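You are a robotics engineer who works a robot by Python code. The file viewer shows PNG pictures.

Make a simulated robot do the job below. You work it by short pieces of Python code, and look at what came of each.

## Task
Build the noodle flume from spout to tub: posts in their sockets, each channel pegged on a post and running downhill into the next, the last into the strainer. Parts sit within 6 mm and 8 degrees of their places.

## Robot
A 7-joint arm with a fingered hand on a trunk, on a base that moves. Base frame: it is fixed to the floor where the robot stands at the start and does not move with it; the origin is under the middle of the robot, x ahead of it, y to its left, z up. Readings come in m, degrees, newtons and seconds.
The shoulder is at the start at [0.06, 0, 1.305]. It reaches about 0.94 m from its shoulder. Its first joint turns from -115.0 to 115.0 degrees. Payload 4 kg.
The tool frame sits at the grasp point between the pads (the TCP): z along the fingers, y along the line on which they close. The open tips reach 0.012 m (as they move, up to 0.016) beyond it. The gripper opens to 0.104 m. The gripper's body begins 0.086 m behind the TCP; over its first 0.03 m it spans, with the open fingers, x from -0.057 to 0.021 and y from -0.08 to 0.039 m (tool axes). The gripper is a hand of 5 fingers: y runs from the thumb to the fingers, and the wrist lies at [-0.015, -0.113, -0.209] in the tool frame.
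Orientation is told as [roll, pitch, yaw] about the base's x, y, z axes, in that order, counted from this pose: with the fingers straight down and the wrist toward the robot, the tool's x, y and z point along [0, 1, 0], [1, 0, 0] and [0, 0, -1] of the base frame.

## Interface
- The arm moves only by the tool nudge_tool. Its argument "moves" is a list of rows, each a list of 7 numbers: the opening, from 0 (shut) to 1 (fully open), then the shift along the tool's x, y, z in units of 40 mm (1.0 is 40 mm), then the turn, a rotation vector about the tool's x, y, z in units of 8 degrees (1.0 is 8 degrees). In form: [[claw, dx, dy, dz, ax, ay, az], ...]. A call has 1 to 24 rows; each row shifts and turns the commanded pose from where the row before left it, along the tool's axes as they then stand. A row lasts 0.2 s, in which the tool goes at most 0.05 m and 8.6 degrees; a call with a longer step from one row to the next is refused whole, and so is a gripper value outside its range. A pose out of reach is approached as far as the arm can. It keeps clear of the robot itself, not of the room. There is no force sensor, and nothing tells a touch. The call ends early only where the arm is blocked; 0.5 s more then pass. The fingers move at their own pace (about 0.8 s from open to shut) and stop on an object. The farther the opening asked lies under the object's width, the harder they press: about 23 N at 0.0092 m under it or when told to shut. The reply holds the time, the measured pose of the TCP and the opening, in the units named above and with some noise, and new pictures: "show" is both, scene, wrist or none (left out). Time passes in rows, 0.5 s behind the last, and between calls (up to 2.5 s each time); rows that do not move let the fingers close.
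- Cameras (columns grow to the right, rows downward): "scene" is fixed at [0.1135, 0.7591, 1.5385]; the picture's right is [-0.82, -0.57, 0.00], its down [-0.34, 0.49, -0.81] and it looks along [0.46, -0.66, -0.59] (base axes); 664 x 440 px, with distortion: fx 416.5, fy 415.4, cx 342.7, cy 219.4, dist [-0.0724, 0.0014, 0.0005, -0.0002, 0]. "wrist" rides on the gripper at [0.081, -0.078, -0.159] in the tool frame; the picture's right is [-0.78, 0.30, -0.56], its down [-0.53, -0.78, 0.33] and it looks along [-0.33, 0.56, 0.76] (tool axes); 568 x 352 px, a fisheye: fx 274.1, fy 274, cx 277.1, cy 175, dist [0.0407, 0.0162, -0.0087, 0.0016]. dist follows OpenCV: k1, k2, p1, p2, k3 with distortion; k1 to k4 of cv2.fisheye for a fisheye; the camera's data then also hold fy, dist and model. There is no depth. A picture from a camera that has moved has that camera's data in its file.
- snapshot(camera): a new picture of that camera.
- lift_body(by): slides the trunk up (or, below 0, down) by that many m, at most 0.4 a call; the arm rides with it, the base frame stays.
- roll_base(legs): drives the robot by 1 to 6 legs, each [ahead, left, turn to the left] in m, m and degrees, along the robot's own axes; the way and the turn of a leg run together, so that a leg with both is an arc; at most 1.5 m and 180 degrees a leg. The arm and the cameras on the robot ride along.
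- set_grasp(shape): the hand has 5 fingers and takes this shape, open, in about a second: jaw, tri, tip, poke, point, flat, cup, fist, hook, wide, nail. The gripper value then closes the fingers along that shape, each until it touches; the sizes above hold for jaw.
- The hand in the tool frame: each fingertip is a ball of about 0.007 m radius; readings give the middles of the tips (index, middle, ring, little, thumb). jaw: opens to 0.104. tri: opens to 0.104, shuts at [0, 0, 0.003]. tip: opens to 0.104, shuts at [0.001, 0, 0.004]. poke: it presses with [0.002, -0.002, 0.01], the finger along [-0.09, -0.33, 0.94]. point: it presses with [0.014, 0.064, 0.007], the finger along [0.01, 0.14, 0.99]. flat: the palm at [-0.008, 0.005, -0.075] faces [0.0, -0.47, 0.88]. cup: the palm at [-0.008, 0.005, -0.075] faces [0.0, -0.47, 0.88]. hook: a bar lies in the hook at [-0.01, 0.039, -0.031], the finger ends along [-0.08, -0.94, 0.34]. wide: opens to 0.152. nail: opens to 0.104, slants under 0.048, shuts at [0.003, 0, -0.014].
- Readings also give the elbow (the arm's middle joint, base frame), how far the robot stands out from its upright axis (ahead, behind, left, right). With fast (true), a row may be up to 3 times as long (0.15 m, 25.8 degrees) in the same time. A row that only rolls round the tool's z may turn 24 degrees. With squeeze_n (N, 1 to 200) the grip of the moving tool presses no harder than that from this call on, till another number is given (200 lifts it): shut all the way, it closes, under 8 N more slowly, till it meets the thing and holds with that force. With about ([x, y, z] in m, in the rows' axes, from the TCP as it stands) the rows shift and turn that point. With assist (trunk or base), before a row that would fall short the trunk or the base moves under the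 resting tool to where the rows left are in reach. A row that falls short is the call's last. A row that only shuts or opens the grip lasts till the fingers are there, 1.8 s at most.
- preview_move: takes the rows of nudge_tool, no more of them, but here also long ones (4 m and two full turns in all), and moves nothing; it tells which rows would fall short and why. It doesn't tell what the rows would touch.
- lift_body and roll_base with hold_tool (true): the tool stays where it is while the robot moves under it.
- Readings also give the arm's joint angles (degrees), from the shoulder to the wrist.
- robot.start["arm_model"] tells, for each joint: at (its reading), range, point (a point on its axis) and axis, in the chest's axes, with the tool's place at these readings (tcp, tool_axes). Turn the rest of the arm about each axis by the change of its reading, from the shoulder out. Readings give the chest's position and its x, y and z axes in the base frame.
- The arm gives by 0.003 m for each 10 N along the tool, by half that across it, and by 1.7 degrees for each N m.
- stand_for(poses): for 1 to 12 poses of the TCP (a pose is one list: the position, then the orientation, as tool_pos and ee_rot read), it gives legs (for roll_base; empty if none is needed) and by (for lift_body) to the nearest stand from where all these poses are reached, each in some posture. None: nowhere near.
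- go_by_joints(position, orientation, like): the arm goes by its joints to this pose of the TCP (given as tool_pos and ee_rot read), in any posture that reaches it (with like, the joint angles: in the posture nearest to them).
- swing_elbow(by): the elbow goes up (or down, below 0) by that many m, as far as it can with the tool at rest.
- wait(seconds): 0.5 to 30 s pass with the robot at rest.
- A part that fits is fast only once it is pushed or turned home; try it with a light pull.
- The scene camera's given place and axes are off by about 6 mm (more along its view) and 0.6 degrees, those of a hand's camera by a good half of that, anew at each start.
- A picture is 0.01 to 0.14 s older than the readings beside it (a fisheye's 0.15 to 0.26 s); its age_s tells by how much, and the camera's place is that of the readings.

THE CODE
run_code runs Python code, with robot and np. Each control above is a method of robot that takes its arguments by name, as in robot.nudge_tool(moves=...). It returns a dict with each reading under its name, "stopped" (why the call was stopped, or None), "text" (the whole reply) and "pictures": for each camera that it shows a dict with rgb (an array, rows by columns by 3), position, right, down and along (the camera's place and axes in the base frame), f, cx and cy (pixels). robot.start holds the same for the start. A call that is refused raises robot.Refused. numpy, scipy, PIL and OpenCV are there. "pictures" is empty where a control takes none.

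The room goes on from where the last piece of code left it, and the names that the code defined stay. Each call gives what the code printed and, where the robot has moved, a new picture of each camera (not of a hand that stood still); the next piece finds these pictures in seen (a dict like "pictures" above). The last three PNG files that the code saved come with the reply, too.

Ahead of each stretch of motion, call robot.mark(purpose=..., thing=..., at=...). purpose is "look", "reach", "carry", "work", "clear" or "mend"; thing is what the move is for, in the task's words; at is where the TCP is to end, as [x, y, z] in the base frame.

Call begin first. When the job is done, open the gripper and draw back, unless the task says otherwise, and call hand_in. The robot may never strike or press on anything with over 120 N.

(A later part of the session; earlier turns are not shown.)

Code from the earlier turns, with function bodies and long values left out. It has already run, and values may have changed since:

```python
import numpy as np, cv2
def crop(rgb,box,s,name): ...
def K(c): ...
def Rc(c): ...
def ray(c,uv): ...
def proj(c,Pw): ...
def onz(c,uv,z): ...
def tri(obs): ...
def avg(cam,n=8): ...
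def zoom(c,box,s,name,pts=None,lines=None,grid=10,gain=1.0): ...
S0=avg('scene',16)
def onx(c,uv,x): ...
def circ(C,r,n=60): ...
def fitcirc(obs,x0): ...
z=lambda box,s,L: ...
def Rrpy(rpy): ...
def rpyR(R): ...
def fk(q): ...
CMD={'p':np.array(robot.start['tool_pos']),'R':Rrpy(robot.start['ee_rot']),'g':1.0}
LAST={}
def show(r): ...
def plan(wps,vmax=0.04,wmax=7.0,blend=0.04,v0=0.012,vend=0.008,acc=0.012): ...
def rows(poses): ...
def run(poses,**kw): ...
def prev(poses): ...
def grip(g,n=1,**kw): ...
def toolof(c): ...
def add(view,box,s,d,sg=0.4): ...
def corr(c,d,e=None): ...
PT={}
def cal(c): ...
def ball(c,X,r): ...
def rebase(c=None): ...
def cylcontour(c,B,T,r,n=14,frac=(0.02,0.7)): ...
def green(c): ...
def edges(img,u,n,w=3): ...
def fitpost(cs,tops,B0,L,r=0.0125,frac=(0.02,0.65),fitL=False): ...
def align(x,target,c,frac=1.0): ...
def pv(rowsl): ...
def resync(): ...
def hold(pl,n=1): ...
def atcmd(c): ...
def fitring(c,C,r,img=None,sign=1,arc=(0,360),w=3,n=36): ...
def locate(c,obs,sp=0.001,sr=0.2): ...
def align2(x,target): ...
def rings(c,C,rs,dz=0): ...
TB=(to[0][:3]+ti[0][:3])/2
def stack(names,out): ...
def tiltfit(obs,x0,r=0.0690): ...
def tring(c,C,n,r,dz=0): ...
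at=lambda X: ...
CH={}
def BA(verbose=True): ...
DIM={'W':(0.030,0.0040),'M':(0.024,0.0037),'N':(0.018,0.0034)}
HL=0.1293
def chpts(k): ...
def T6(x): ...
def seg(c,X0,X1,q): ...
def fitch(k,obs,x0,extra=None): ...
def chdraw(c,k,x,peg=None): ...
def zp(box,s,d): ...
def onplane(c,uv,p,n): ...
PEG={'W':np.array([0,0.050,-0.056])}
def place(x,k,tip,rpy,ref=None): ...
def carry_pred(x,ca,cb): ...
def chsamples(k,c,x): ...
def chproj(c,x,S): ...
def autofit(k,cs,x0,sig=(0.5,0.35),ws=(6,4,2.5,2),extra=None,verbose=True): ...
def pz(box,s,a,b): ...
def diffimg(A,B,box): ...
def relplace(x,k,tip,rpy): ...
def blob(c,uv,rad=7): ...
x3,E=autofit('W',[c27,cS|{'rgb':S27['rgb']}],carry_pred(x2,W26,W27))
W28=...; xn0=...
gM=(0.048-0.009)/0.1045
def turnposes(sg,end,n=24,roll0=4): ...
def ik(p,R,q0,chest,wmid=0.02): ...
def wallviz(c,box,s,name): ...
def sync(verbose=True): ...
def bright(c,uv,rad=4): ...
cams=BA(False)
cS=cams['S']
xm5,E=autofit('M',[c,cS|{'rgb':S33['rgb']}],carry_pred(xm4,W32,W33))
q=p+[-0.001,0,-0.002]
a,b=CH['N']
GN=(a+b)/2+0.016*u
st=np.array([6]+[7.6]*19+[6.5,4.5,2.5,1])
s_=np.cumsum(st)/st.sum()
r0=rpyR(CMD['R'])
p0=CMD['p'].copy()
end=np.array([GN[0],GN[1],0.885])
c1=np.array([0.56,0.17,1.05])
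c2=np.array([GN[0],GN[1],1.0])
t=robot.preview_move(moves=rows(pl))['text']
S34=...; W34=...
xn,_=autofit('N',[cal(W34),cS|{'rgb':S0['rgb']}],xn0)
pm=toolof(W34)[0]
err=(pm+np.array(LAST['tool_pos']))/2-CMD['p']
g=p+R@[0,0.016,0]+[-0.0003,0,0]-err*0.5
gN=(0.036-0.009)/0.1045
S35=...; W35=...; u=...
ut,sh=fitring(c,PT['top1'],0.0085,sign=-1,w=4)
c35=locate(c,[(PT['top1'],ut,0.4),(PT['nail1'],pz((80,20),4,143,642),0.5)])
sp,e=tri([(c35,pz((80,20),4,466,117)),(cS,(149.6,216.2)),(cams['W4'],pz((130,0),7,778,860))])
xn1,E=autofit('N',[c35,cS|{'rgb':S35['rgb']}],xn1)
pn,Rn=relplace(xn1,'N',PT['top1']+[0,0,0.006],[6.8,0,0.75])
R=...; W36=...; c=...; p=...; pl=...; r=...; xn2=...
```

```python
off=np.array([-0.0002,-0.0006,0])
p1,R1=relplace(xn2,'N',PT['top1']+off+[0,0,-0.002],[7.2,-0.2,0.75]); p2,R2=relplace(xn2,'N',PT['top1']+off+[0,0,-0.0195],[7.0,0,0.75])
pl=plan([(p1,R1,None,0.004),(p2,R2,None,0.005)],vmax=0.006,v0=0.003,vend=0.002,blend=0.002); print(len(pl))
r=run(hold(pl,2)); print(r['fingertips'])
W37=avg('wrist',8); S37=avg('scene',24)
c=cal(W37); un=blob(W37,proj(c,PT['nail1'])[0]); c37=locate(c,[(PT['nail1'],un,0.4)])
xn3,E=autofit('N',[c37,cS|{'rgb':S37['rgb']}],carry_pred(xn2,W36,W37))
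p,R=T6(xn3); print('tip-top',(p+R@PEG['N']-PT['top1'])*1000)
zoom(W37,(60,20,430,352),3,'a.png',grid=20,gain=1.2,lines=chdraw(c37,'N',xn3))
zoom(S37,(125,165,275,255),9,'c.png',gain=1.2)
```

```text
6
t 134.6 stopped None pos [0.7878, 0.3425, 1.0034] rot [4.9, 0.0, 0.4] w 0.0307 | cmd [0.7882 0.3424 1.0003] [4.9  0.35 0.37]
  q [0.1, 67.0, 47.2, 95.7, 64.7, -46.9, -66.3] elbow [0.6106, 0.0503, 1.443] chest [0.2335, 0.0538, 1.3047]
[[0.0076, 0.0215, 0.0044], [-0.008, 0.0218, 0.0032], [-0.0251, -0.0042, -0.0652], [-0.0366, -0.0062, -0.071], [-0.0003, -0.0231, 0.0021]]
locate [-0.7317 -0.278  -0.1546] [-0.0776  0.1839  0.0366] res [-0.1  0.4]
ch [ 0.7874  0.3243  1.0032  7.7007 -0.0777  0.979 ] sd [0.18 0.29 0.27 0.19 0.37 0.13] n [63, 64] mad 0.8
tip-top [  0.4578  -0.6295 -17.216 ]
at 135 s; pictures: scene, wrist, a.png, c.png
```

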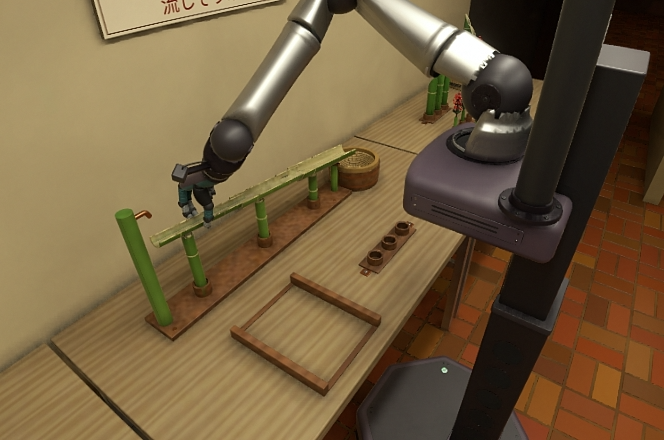

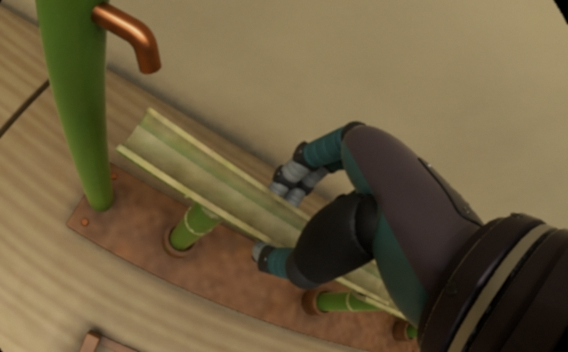

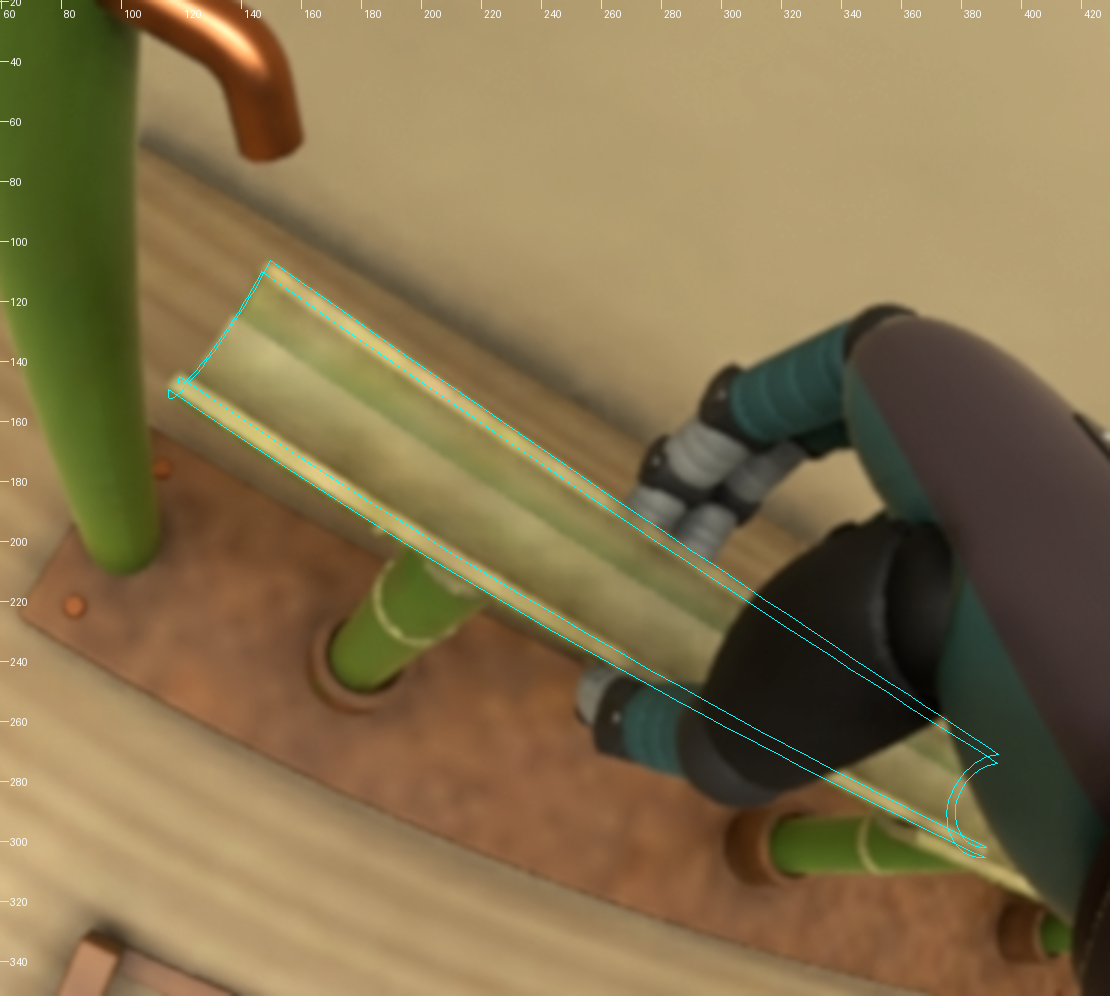

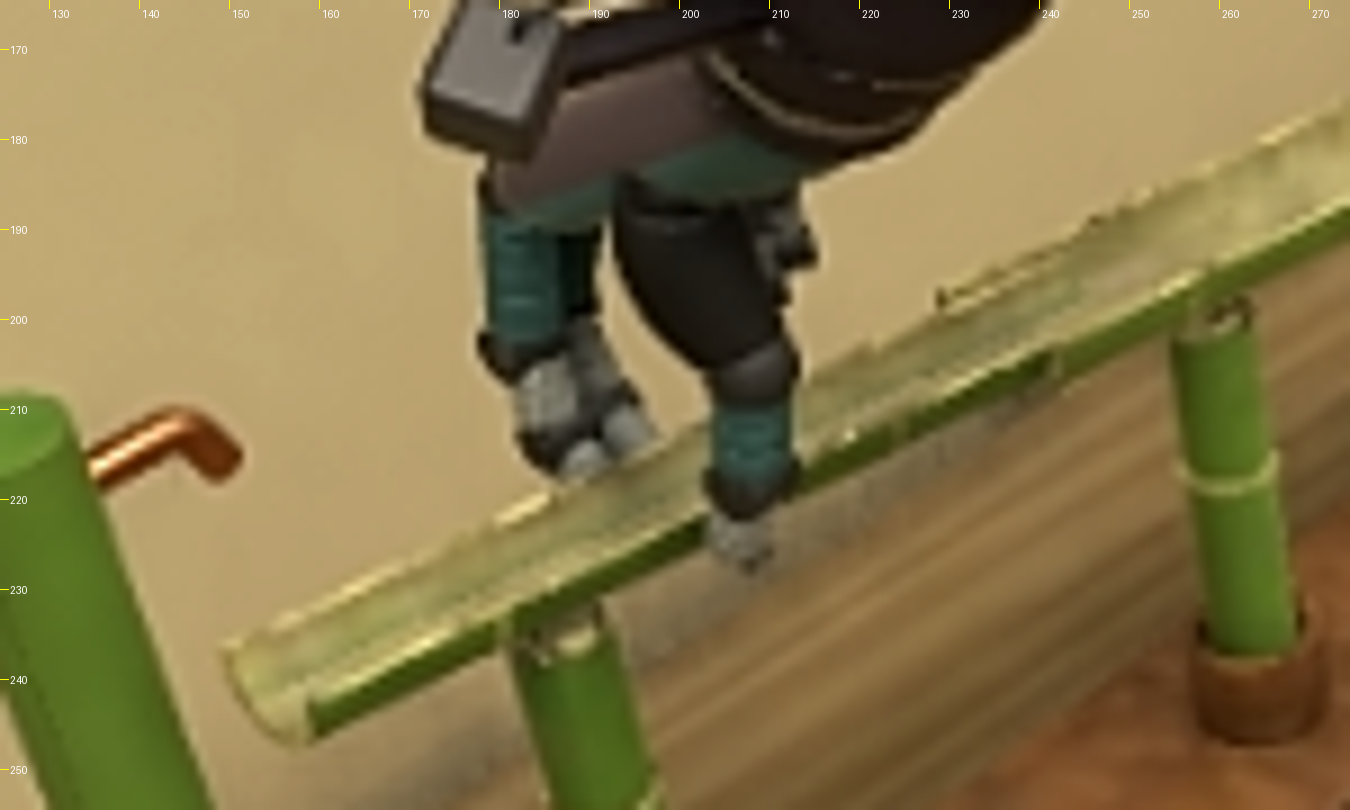

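```python
resync()
p=CMD['p'].copy();R=CMD['R'].copy()
robot.mark(purpose='clear',thing='narrow channel',at=[0.56,0.10,1.12])
rel=[(p+[0,0,0.001],R,gN),(p+[0,0,0.002],R,0.38),(p+[0,0,0.003],R,0.52),(p+[0,0,0.004],R,0.55)]
sv=dict(CMD); CMD['p']=rel[-1][0];CMD['g']=0.55
pl=plan([(p+[0,-0.008,0.075],None,0.55,0.025),([0.56,0.10,1.12],[0,0,0],0.9)],vmax=0.042,v0=0.008,vend=0.008,blend=0.025)
CMD.update(sv); pl=rel+pl
t=robot.preview_move(moves=rows(pl[:24]))['text']; print(len(pl),t)
if 'every row' in t:
    r=run(hold(pl,2))
    W38=avg('wrist',8); S38=avg('scene',24)
    zoom(S38,(105,130,390,345),5,'a.png',gain=1.15,grid=20)
    zoom(W38,(0,0,568,352),2,'b.png',grid=20,gain=1.1)
```

```text
sync [0.7882 0.3423 1.0007] [4.8908 0.3233 0.3656] n 35 res 0.0012 dcmd [ 0.1 -0.   0.4]
17 would fall short: row 17 (row 17: joint 4 at its end (1 is at the shoulder); short by 0.008 m and 0.0 degrees; the last pose is in reach with the trunk moved by -0.05 m; with assist the robot looks for a place from which the rows are in reach)
fingertips at the last pose, as now bent (base frame): [[0.581, 0.108, 1.116], [0.582, 0.092, 1.117], [0.556, 0.075, 1.185], [0.554, 0.063, 1.191], [0.537, 0.1, 1.117]]
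at 135 s; pictures: scene, wrist
```

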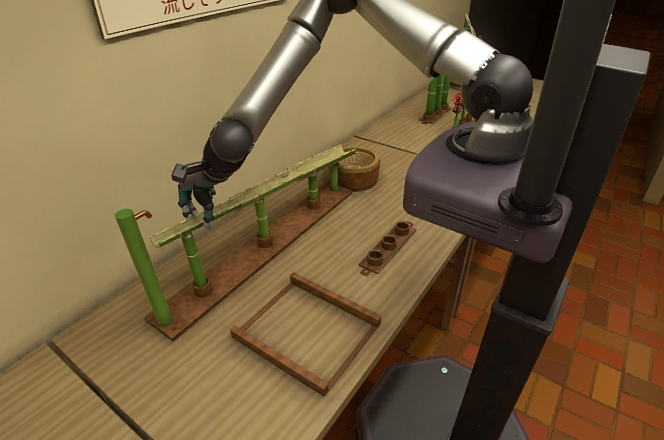

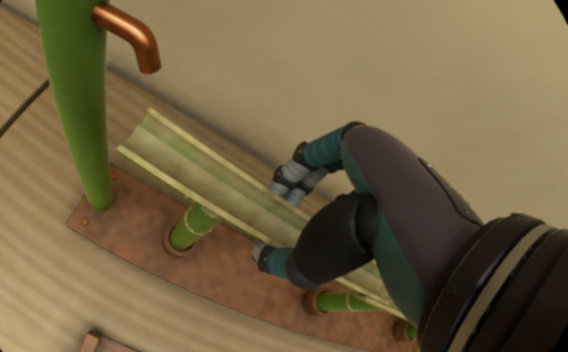

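```python
robot.mark(purpose='clear',thing='narrow channel',at=[0.62,-0.10,1.13])
sv=dict(CMD); CMD['p']=rel[-1][0];CMD['g']=0.55
pl=plan([(p+[0,-0.008,0.075],None,0.55,0.025),([0.62,-0.10,1.13],[0,0,0],1.0)],vmax=0.045,v0=0.008,vend=0.008,blend=0.025)
CMD.update(sv); pl=rel+pl
t=robot.preview_move(moves=rows(pl[:24]))['text']; print(len(pl),t)
if 'every row' in t:
    r=run(hold(pl,2))
    W38=avg('wrist',8); S38=avg('scene',24)
    zoom(S38,(105,130,390,345),5,'a.png',gain=1.15,grid=20)
    zoom(W38,(0,0,568,352),2,'b.png',grid=20,gain=1.1)
```

```text
20 every row is in reach
fingertips at the last pose, as now bent (base frame): [[0.641, -0.092, 1.126], [0.642, -0.108, 1.127], [0.616, -0.125, 1.195], [0.614, -0.137, 1.201], [0.597, -0.1, 1.127]]
t 139.8 stopped None pos [0.6205, -0.1011, 1.1319] rot [0.2, 0.1, 0.1] w 0.1039 | cmd [ 0.62 -0.1   1.13] [-0.  0. -0.]
  q [88.6, 26.7, 56.7, 133.7, 38.0, 1.7, -78.4] elbow [0.2927, -0.107, 1.6166] chest [0.2318, 0.0501, 1.3057]
at 140 s; pictures: scene, wrist, a.png, b.png
```

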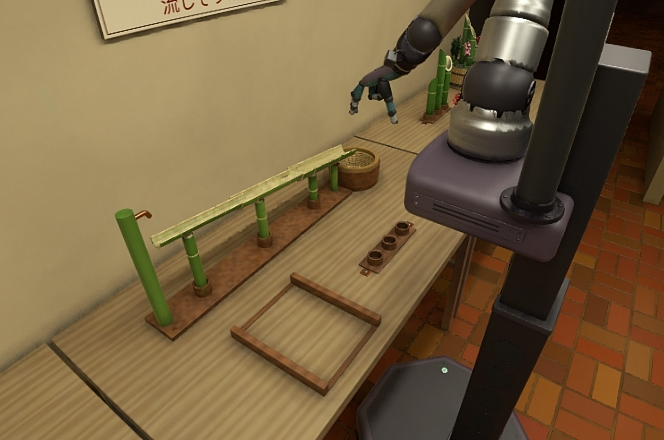

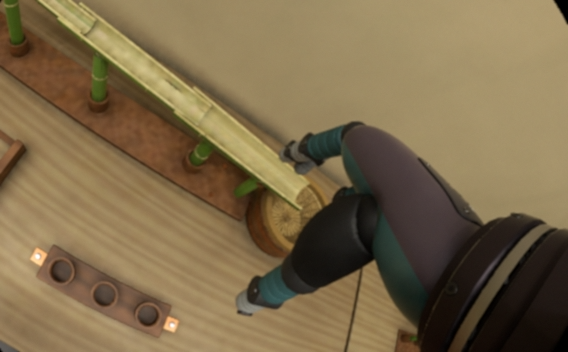

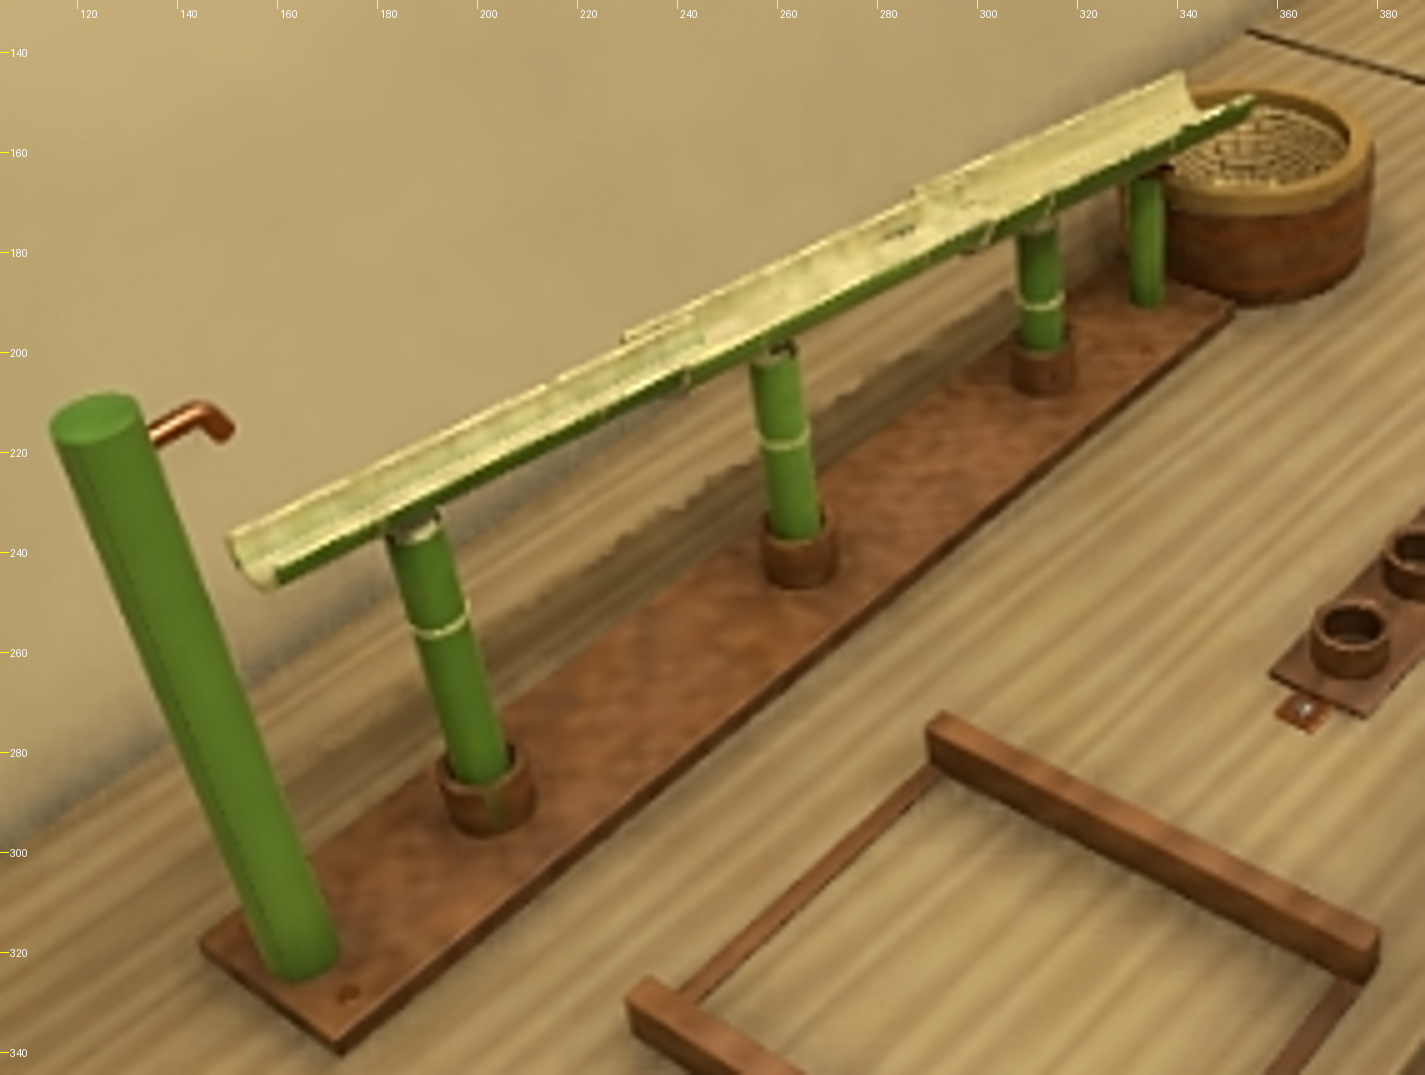

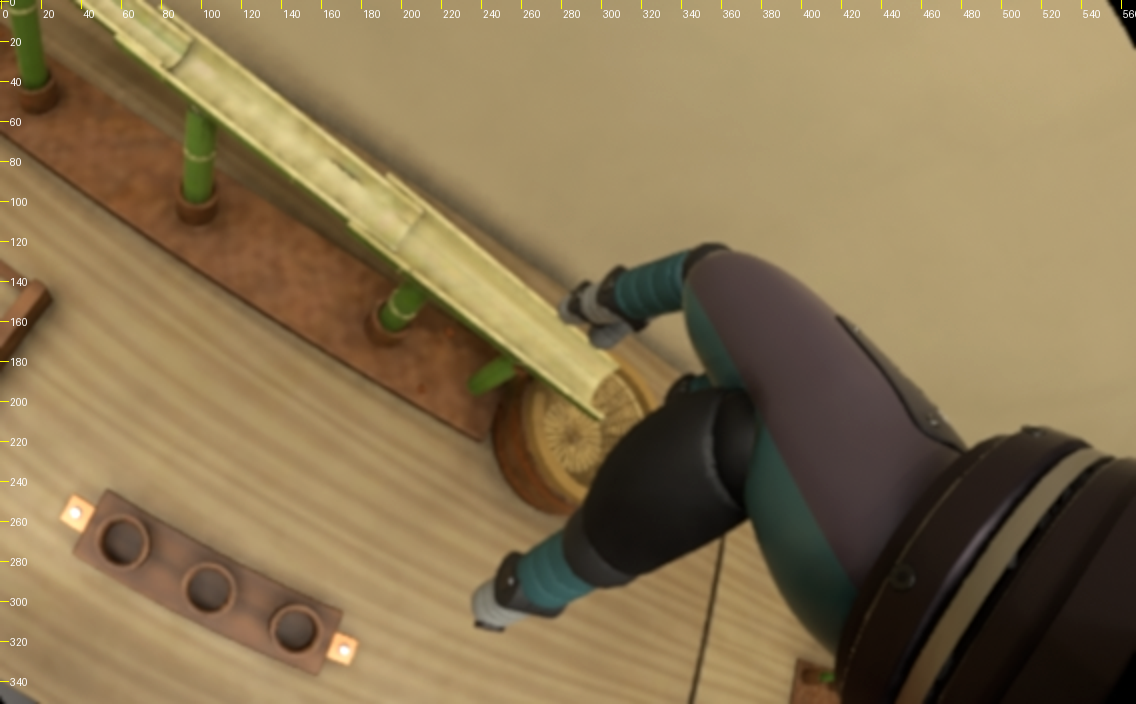

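```python
c38=locate(cal(W38),[(PT['screw1'],bright(W38,(37,256)),0.6),(PT['screw2'],bright(W38,(171,324)),0.6),(PT['boardc'],np.array([240.5,218.5]),1.0)])
cs=[c38,cS|{'rgb':S38['rgb']}]; FX={}
for k,x0,top,sock in(('W',x3+[0.0008,-0.0003,-0.0007,0,0,0],'top3','sock3'),('M',xm5,'top2','sock2'),('N',xn3,'top1','sock1')):
    x,E=autofit(k,cs,x0,ws=(3,2.5,2)); FX[k]=x; p,R=T6(x)
    print(k,'peg tip vs post top mm',np.round((p+R@PEG[k]-PT[top])*1000,1),'post top vs socket mm',np.round((PT[top]-PT[sock])[:2]*1000,1),'low end',p+R@[0,-HL,-DIM[k][0]],'high end',p+R@[0,HL,0])
X=np.array([TB[0],TB[1],0.884])
zoom(W38,(225,150,345,270),6,'/tmp/1.png',gain=1.3,lines=rings(c38,X,(0.0812,0.0685))+rings(c38,TB,(0.0878,)))
zoom(S38,(320,135,390,195),10,'/tmp/2.png',gain=1.2,lines=rings(cS,X,(0.0812,0.0685)))
stack(['/tmp/1.png','/tmp/2.png'],'a.png')
zoom(W38,(30,0,320,230),4,'b.png',grid=20,lines=sum([chdraw(c38,k,FX[k]) for k in FX],[]))
zoom(S38,(135,135,365,255),6,'c.png',grid=20,lines=sum([chdraw(cS,k,FX[k]) for k in FX],[]))
```

```text
locate [-0.0786 -0.1439 -0.1882] [-0.0282  0.0269 -0.1175] res [ 0.  -0.  -0.2 -0.6  0.5  1.5]
ch [ 0.7909 -0.112   0.9536  7.1587 -1.5098 -0.1858] sd [0.31 0.39 0.35 0.17 0.24 0.16] n [87, 84] mad 0.28
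W peg tip vs post top mm [  0.5  -0.4 -17.4] post top vs socket mm [-0.2 -0.4] low end [ 0.7917 -0.2365  0.9078] high end [0.7908 0.0163 0.9697]
ch [ 0.7897  0.1061  0.9785  6.9673 -2.0695  0.3885] sd [0.33 0.31 0.35 0.22 0.26 0.21] n [86, 80] mad 0.23
M peg tip vs post top mm [  1.8  -0.7 -17.6] post top vs socket mm [ 0.4 -0.7] low end [ 0.792  -0.0193  0.939 ] high end [0.7883 0.2344 0.9942]
ch [ 0.7843  0.3255  1.005   8.637  -2.5807  2.262 ] sd [0.38 0.22 0.29 0.16 0.4  0.22] n [29, 84] mad 0.39
N peg tip vs post top mm [ -2.5   1.1 -14.4] post top vs socket mm [ 0.7 -0.2] low end [0.7909 0.2005 0.9678] high end [0.7783 0.4532 1.0244]
at 140 s; pictures: a.png, b.png, c.png
```

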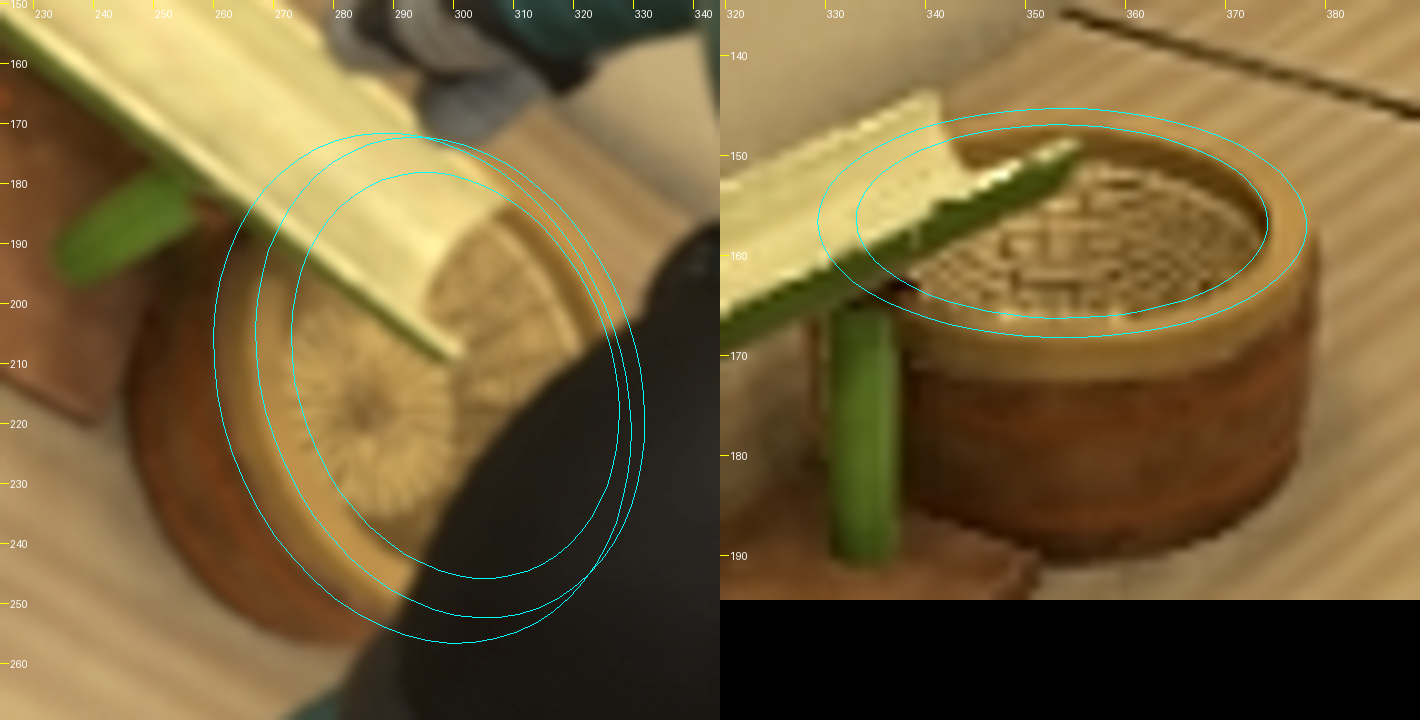

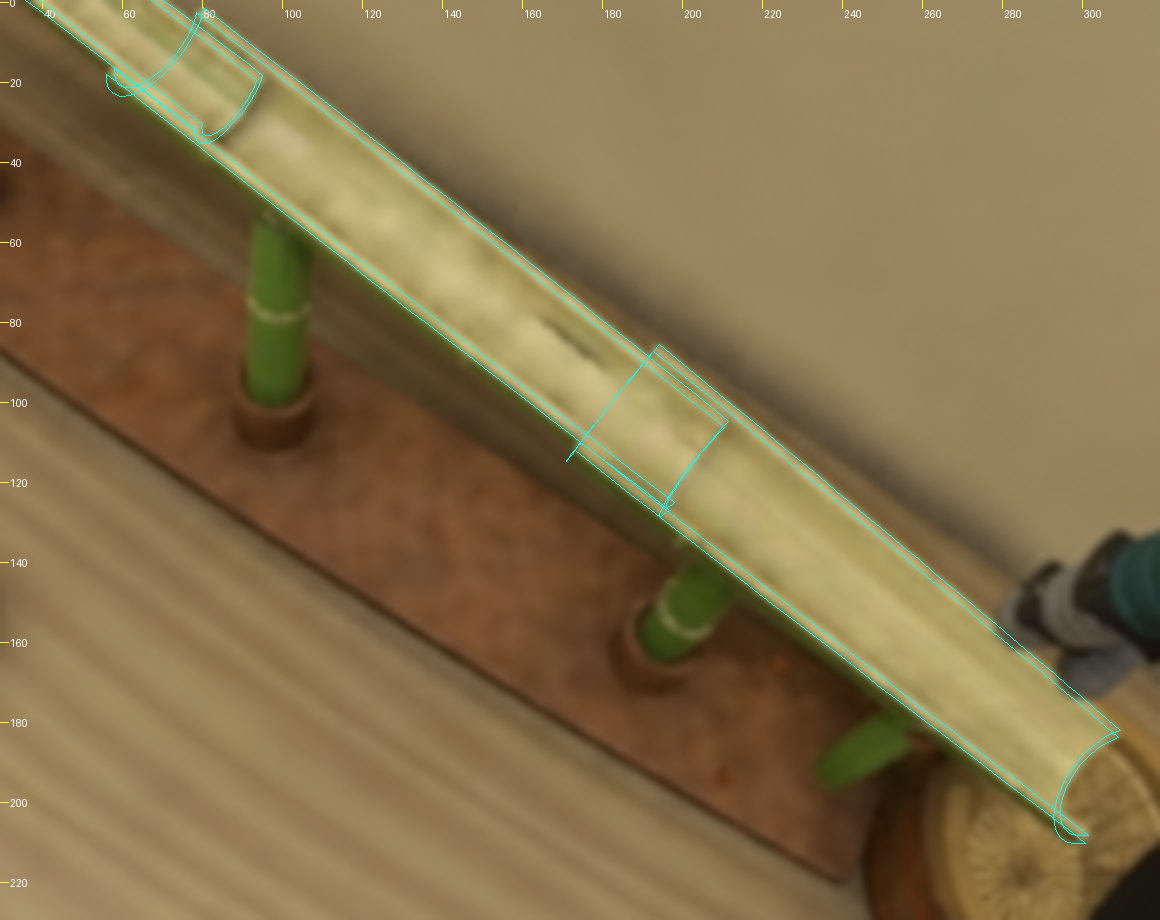

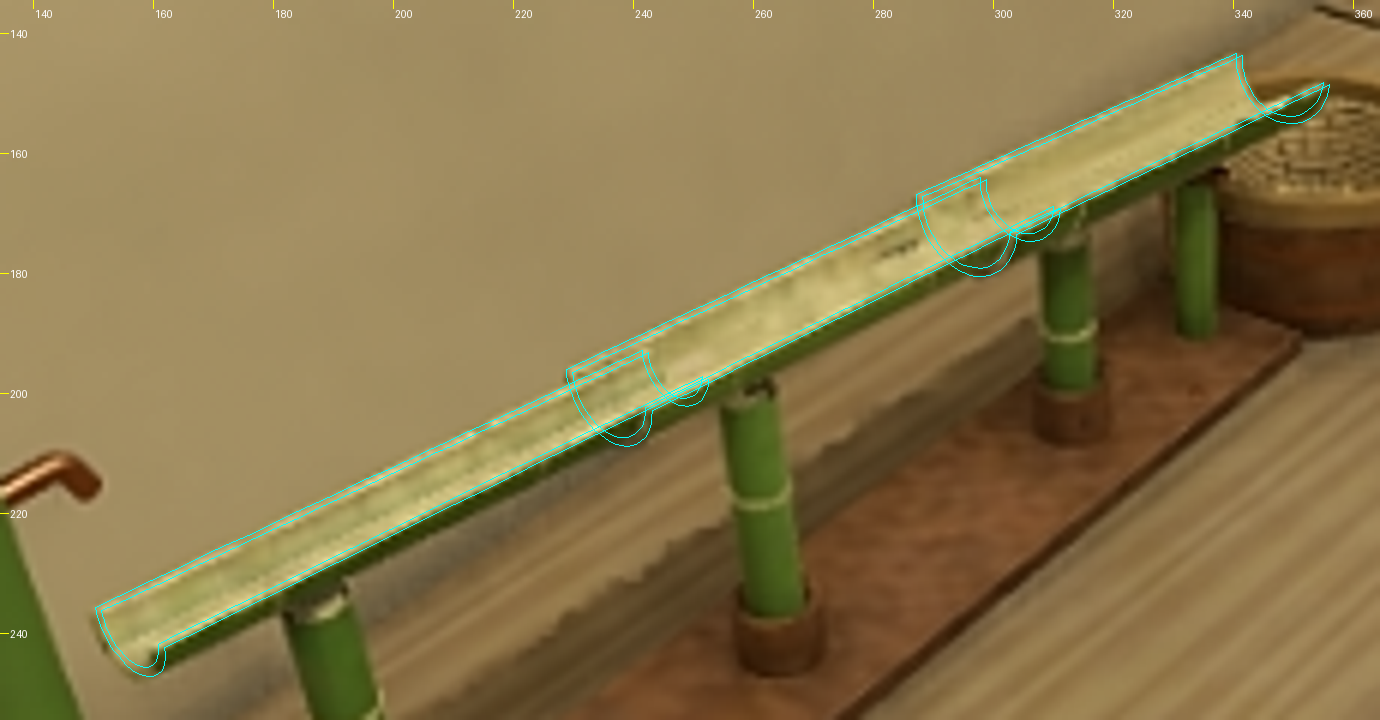

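```python
zoom(S37,(140,215,205,255),11,'/tmp/1.png',gain=1.3,lines=chdraw(cS,'N',xn3))
zoom(S38,(140,215,205,255),11,'/tmp/2.png',gain=1.3,lines=chdraw(cS,'N',xn3))
stack(['/tmp/1.png','/tmp/2.png'],'a.png')
x,E=autofit('N',[cS|{'rgb':S38['rgb']}],xn3,sig=(0.35,),ws=(3,2.5,2),extra=lambda p,R:[((p+R@PEG['N']-PT['top1'])[0])/0.0003,((p+R@[0,-HL,-0.018])[0]-0.789)/0.0003])
p,R=T6(x); print('peg tip vs post top mm',np.round((p+R@PEG['N']-PT['top1'])*1000,1),'high end',p+R@[0,HL,0],'spout',sp)
```

```text
ch [ 0.7864  0.3243  1.0034  8.4179 -2.7797  2.045 ] sd [0.4  0.36 0.34 0.14 0.39 0.17] n [86] mad 0.31
peg tip vs post top mm [ -0.   -0.2 -16.3] high end [0.7809 0.4521 1.0223] spout [0.7849 0.4472 1.0746]
at 140 s; pictures: a.png
```

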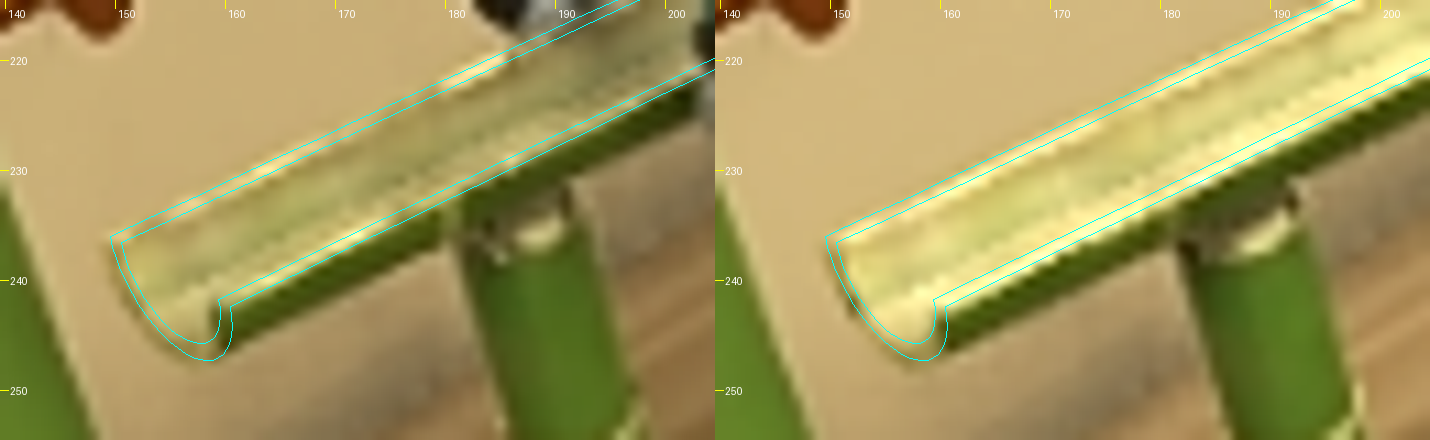

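Request:
hand_in()

```text
Handed in.
```

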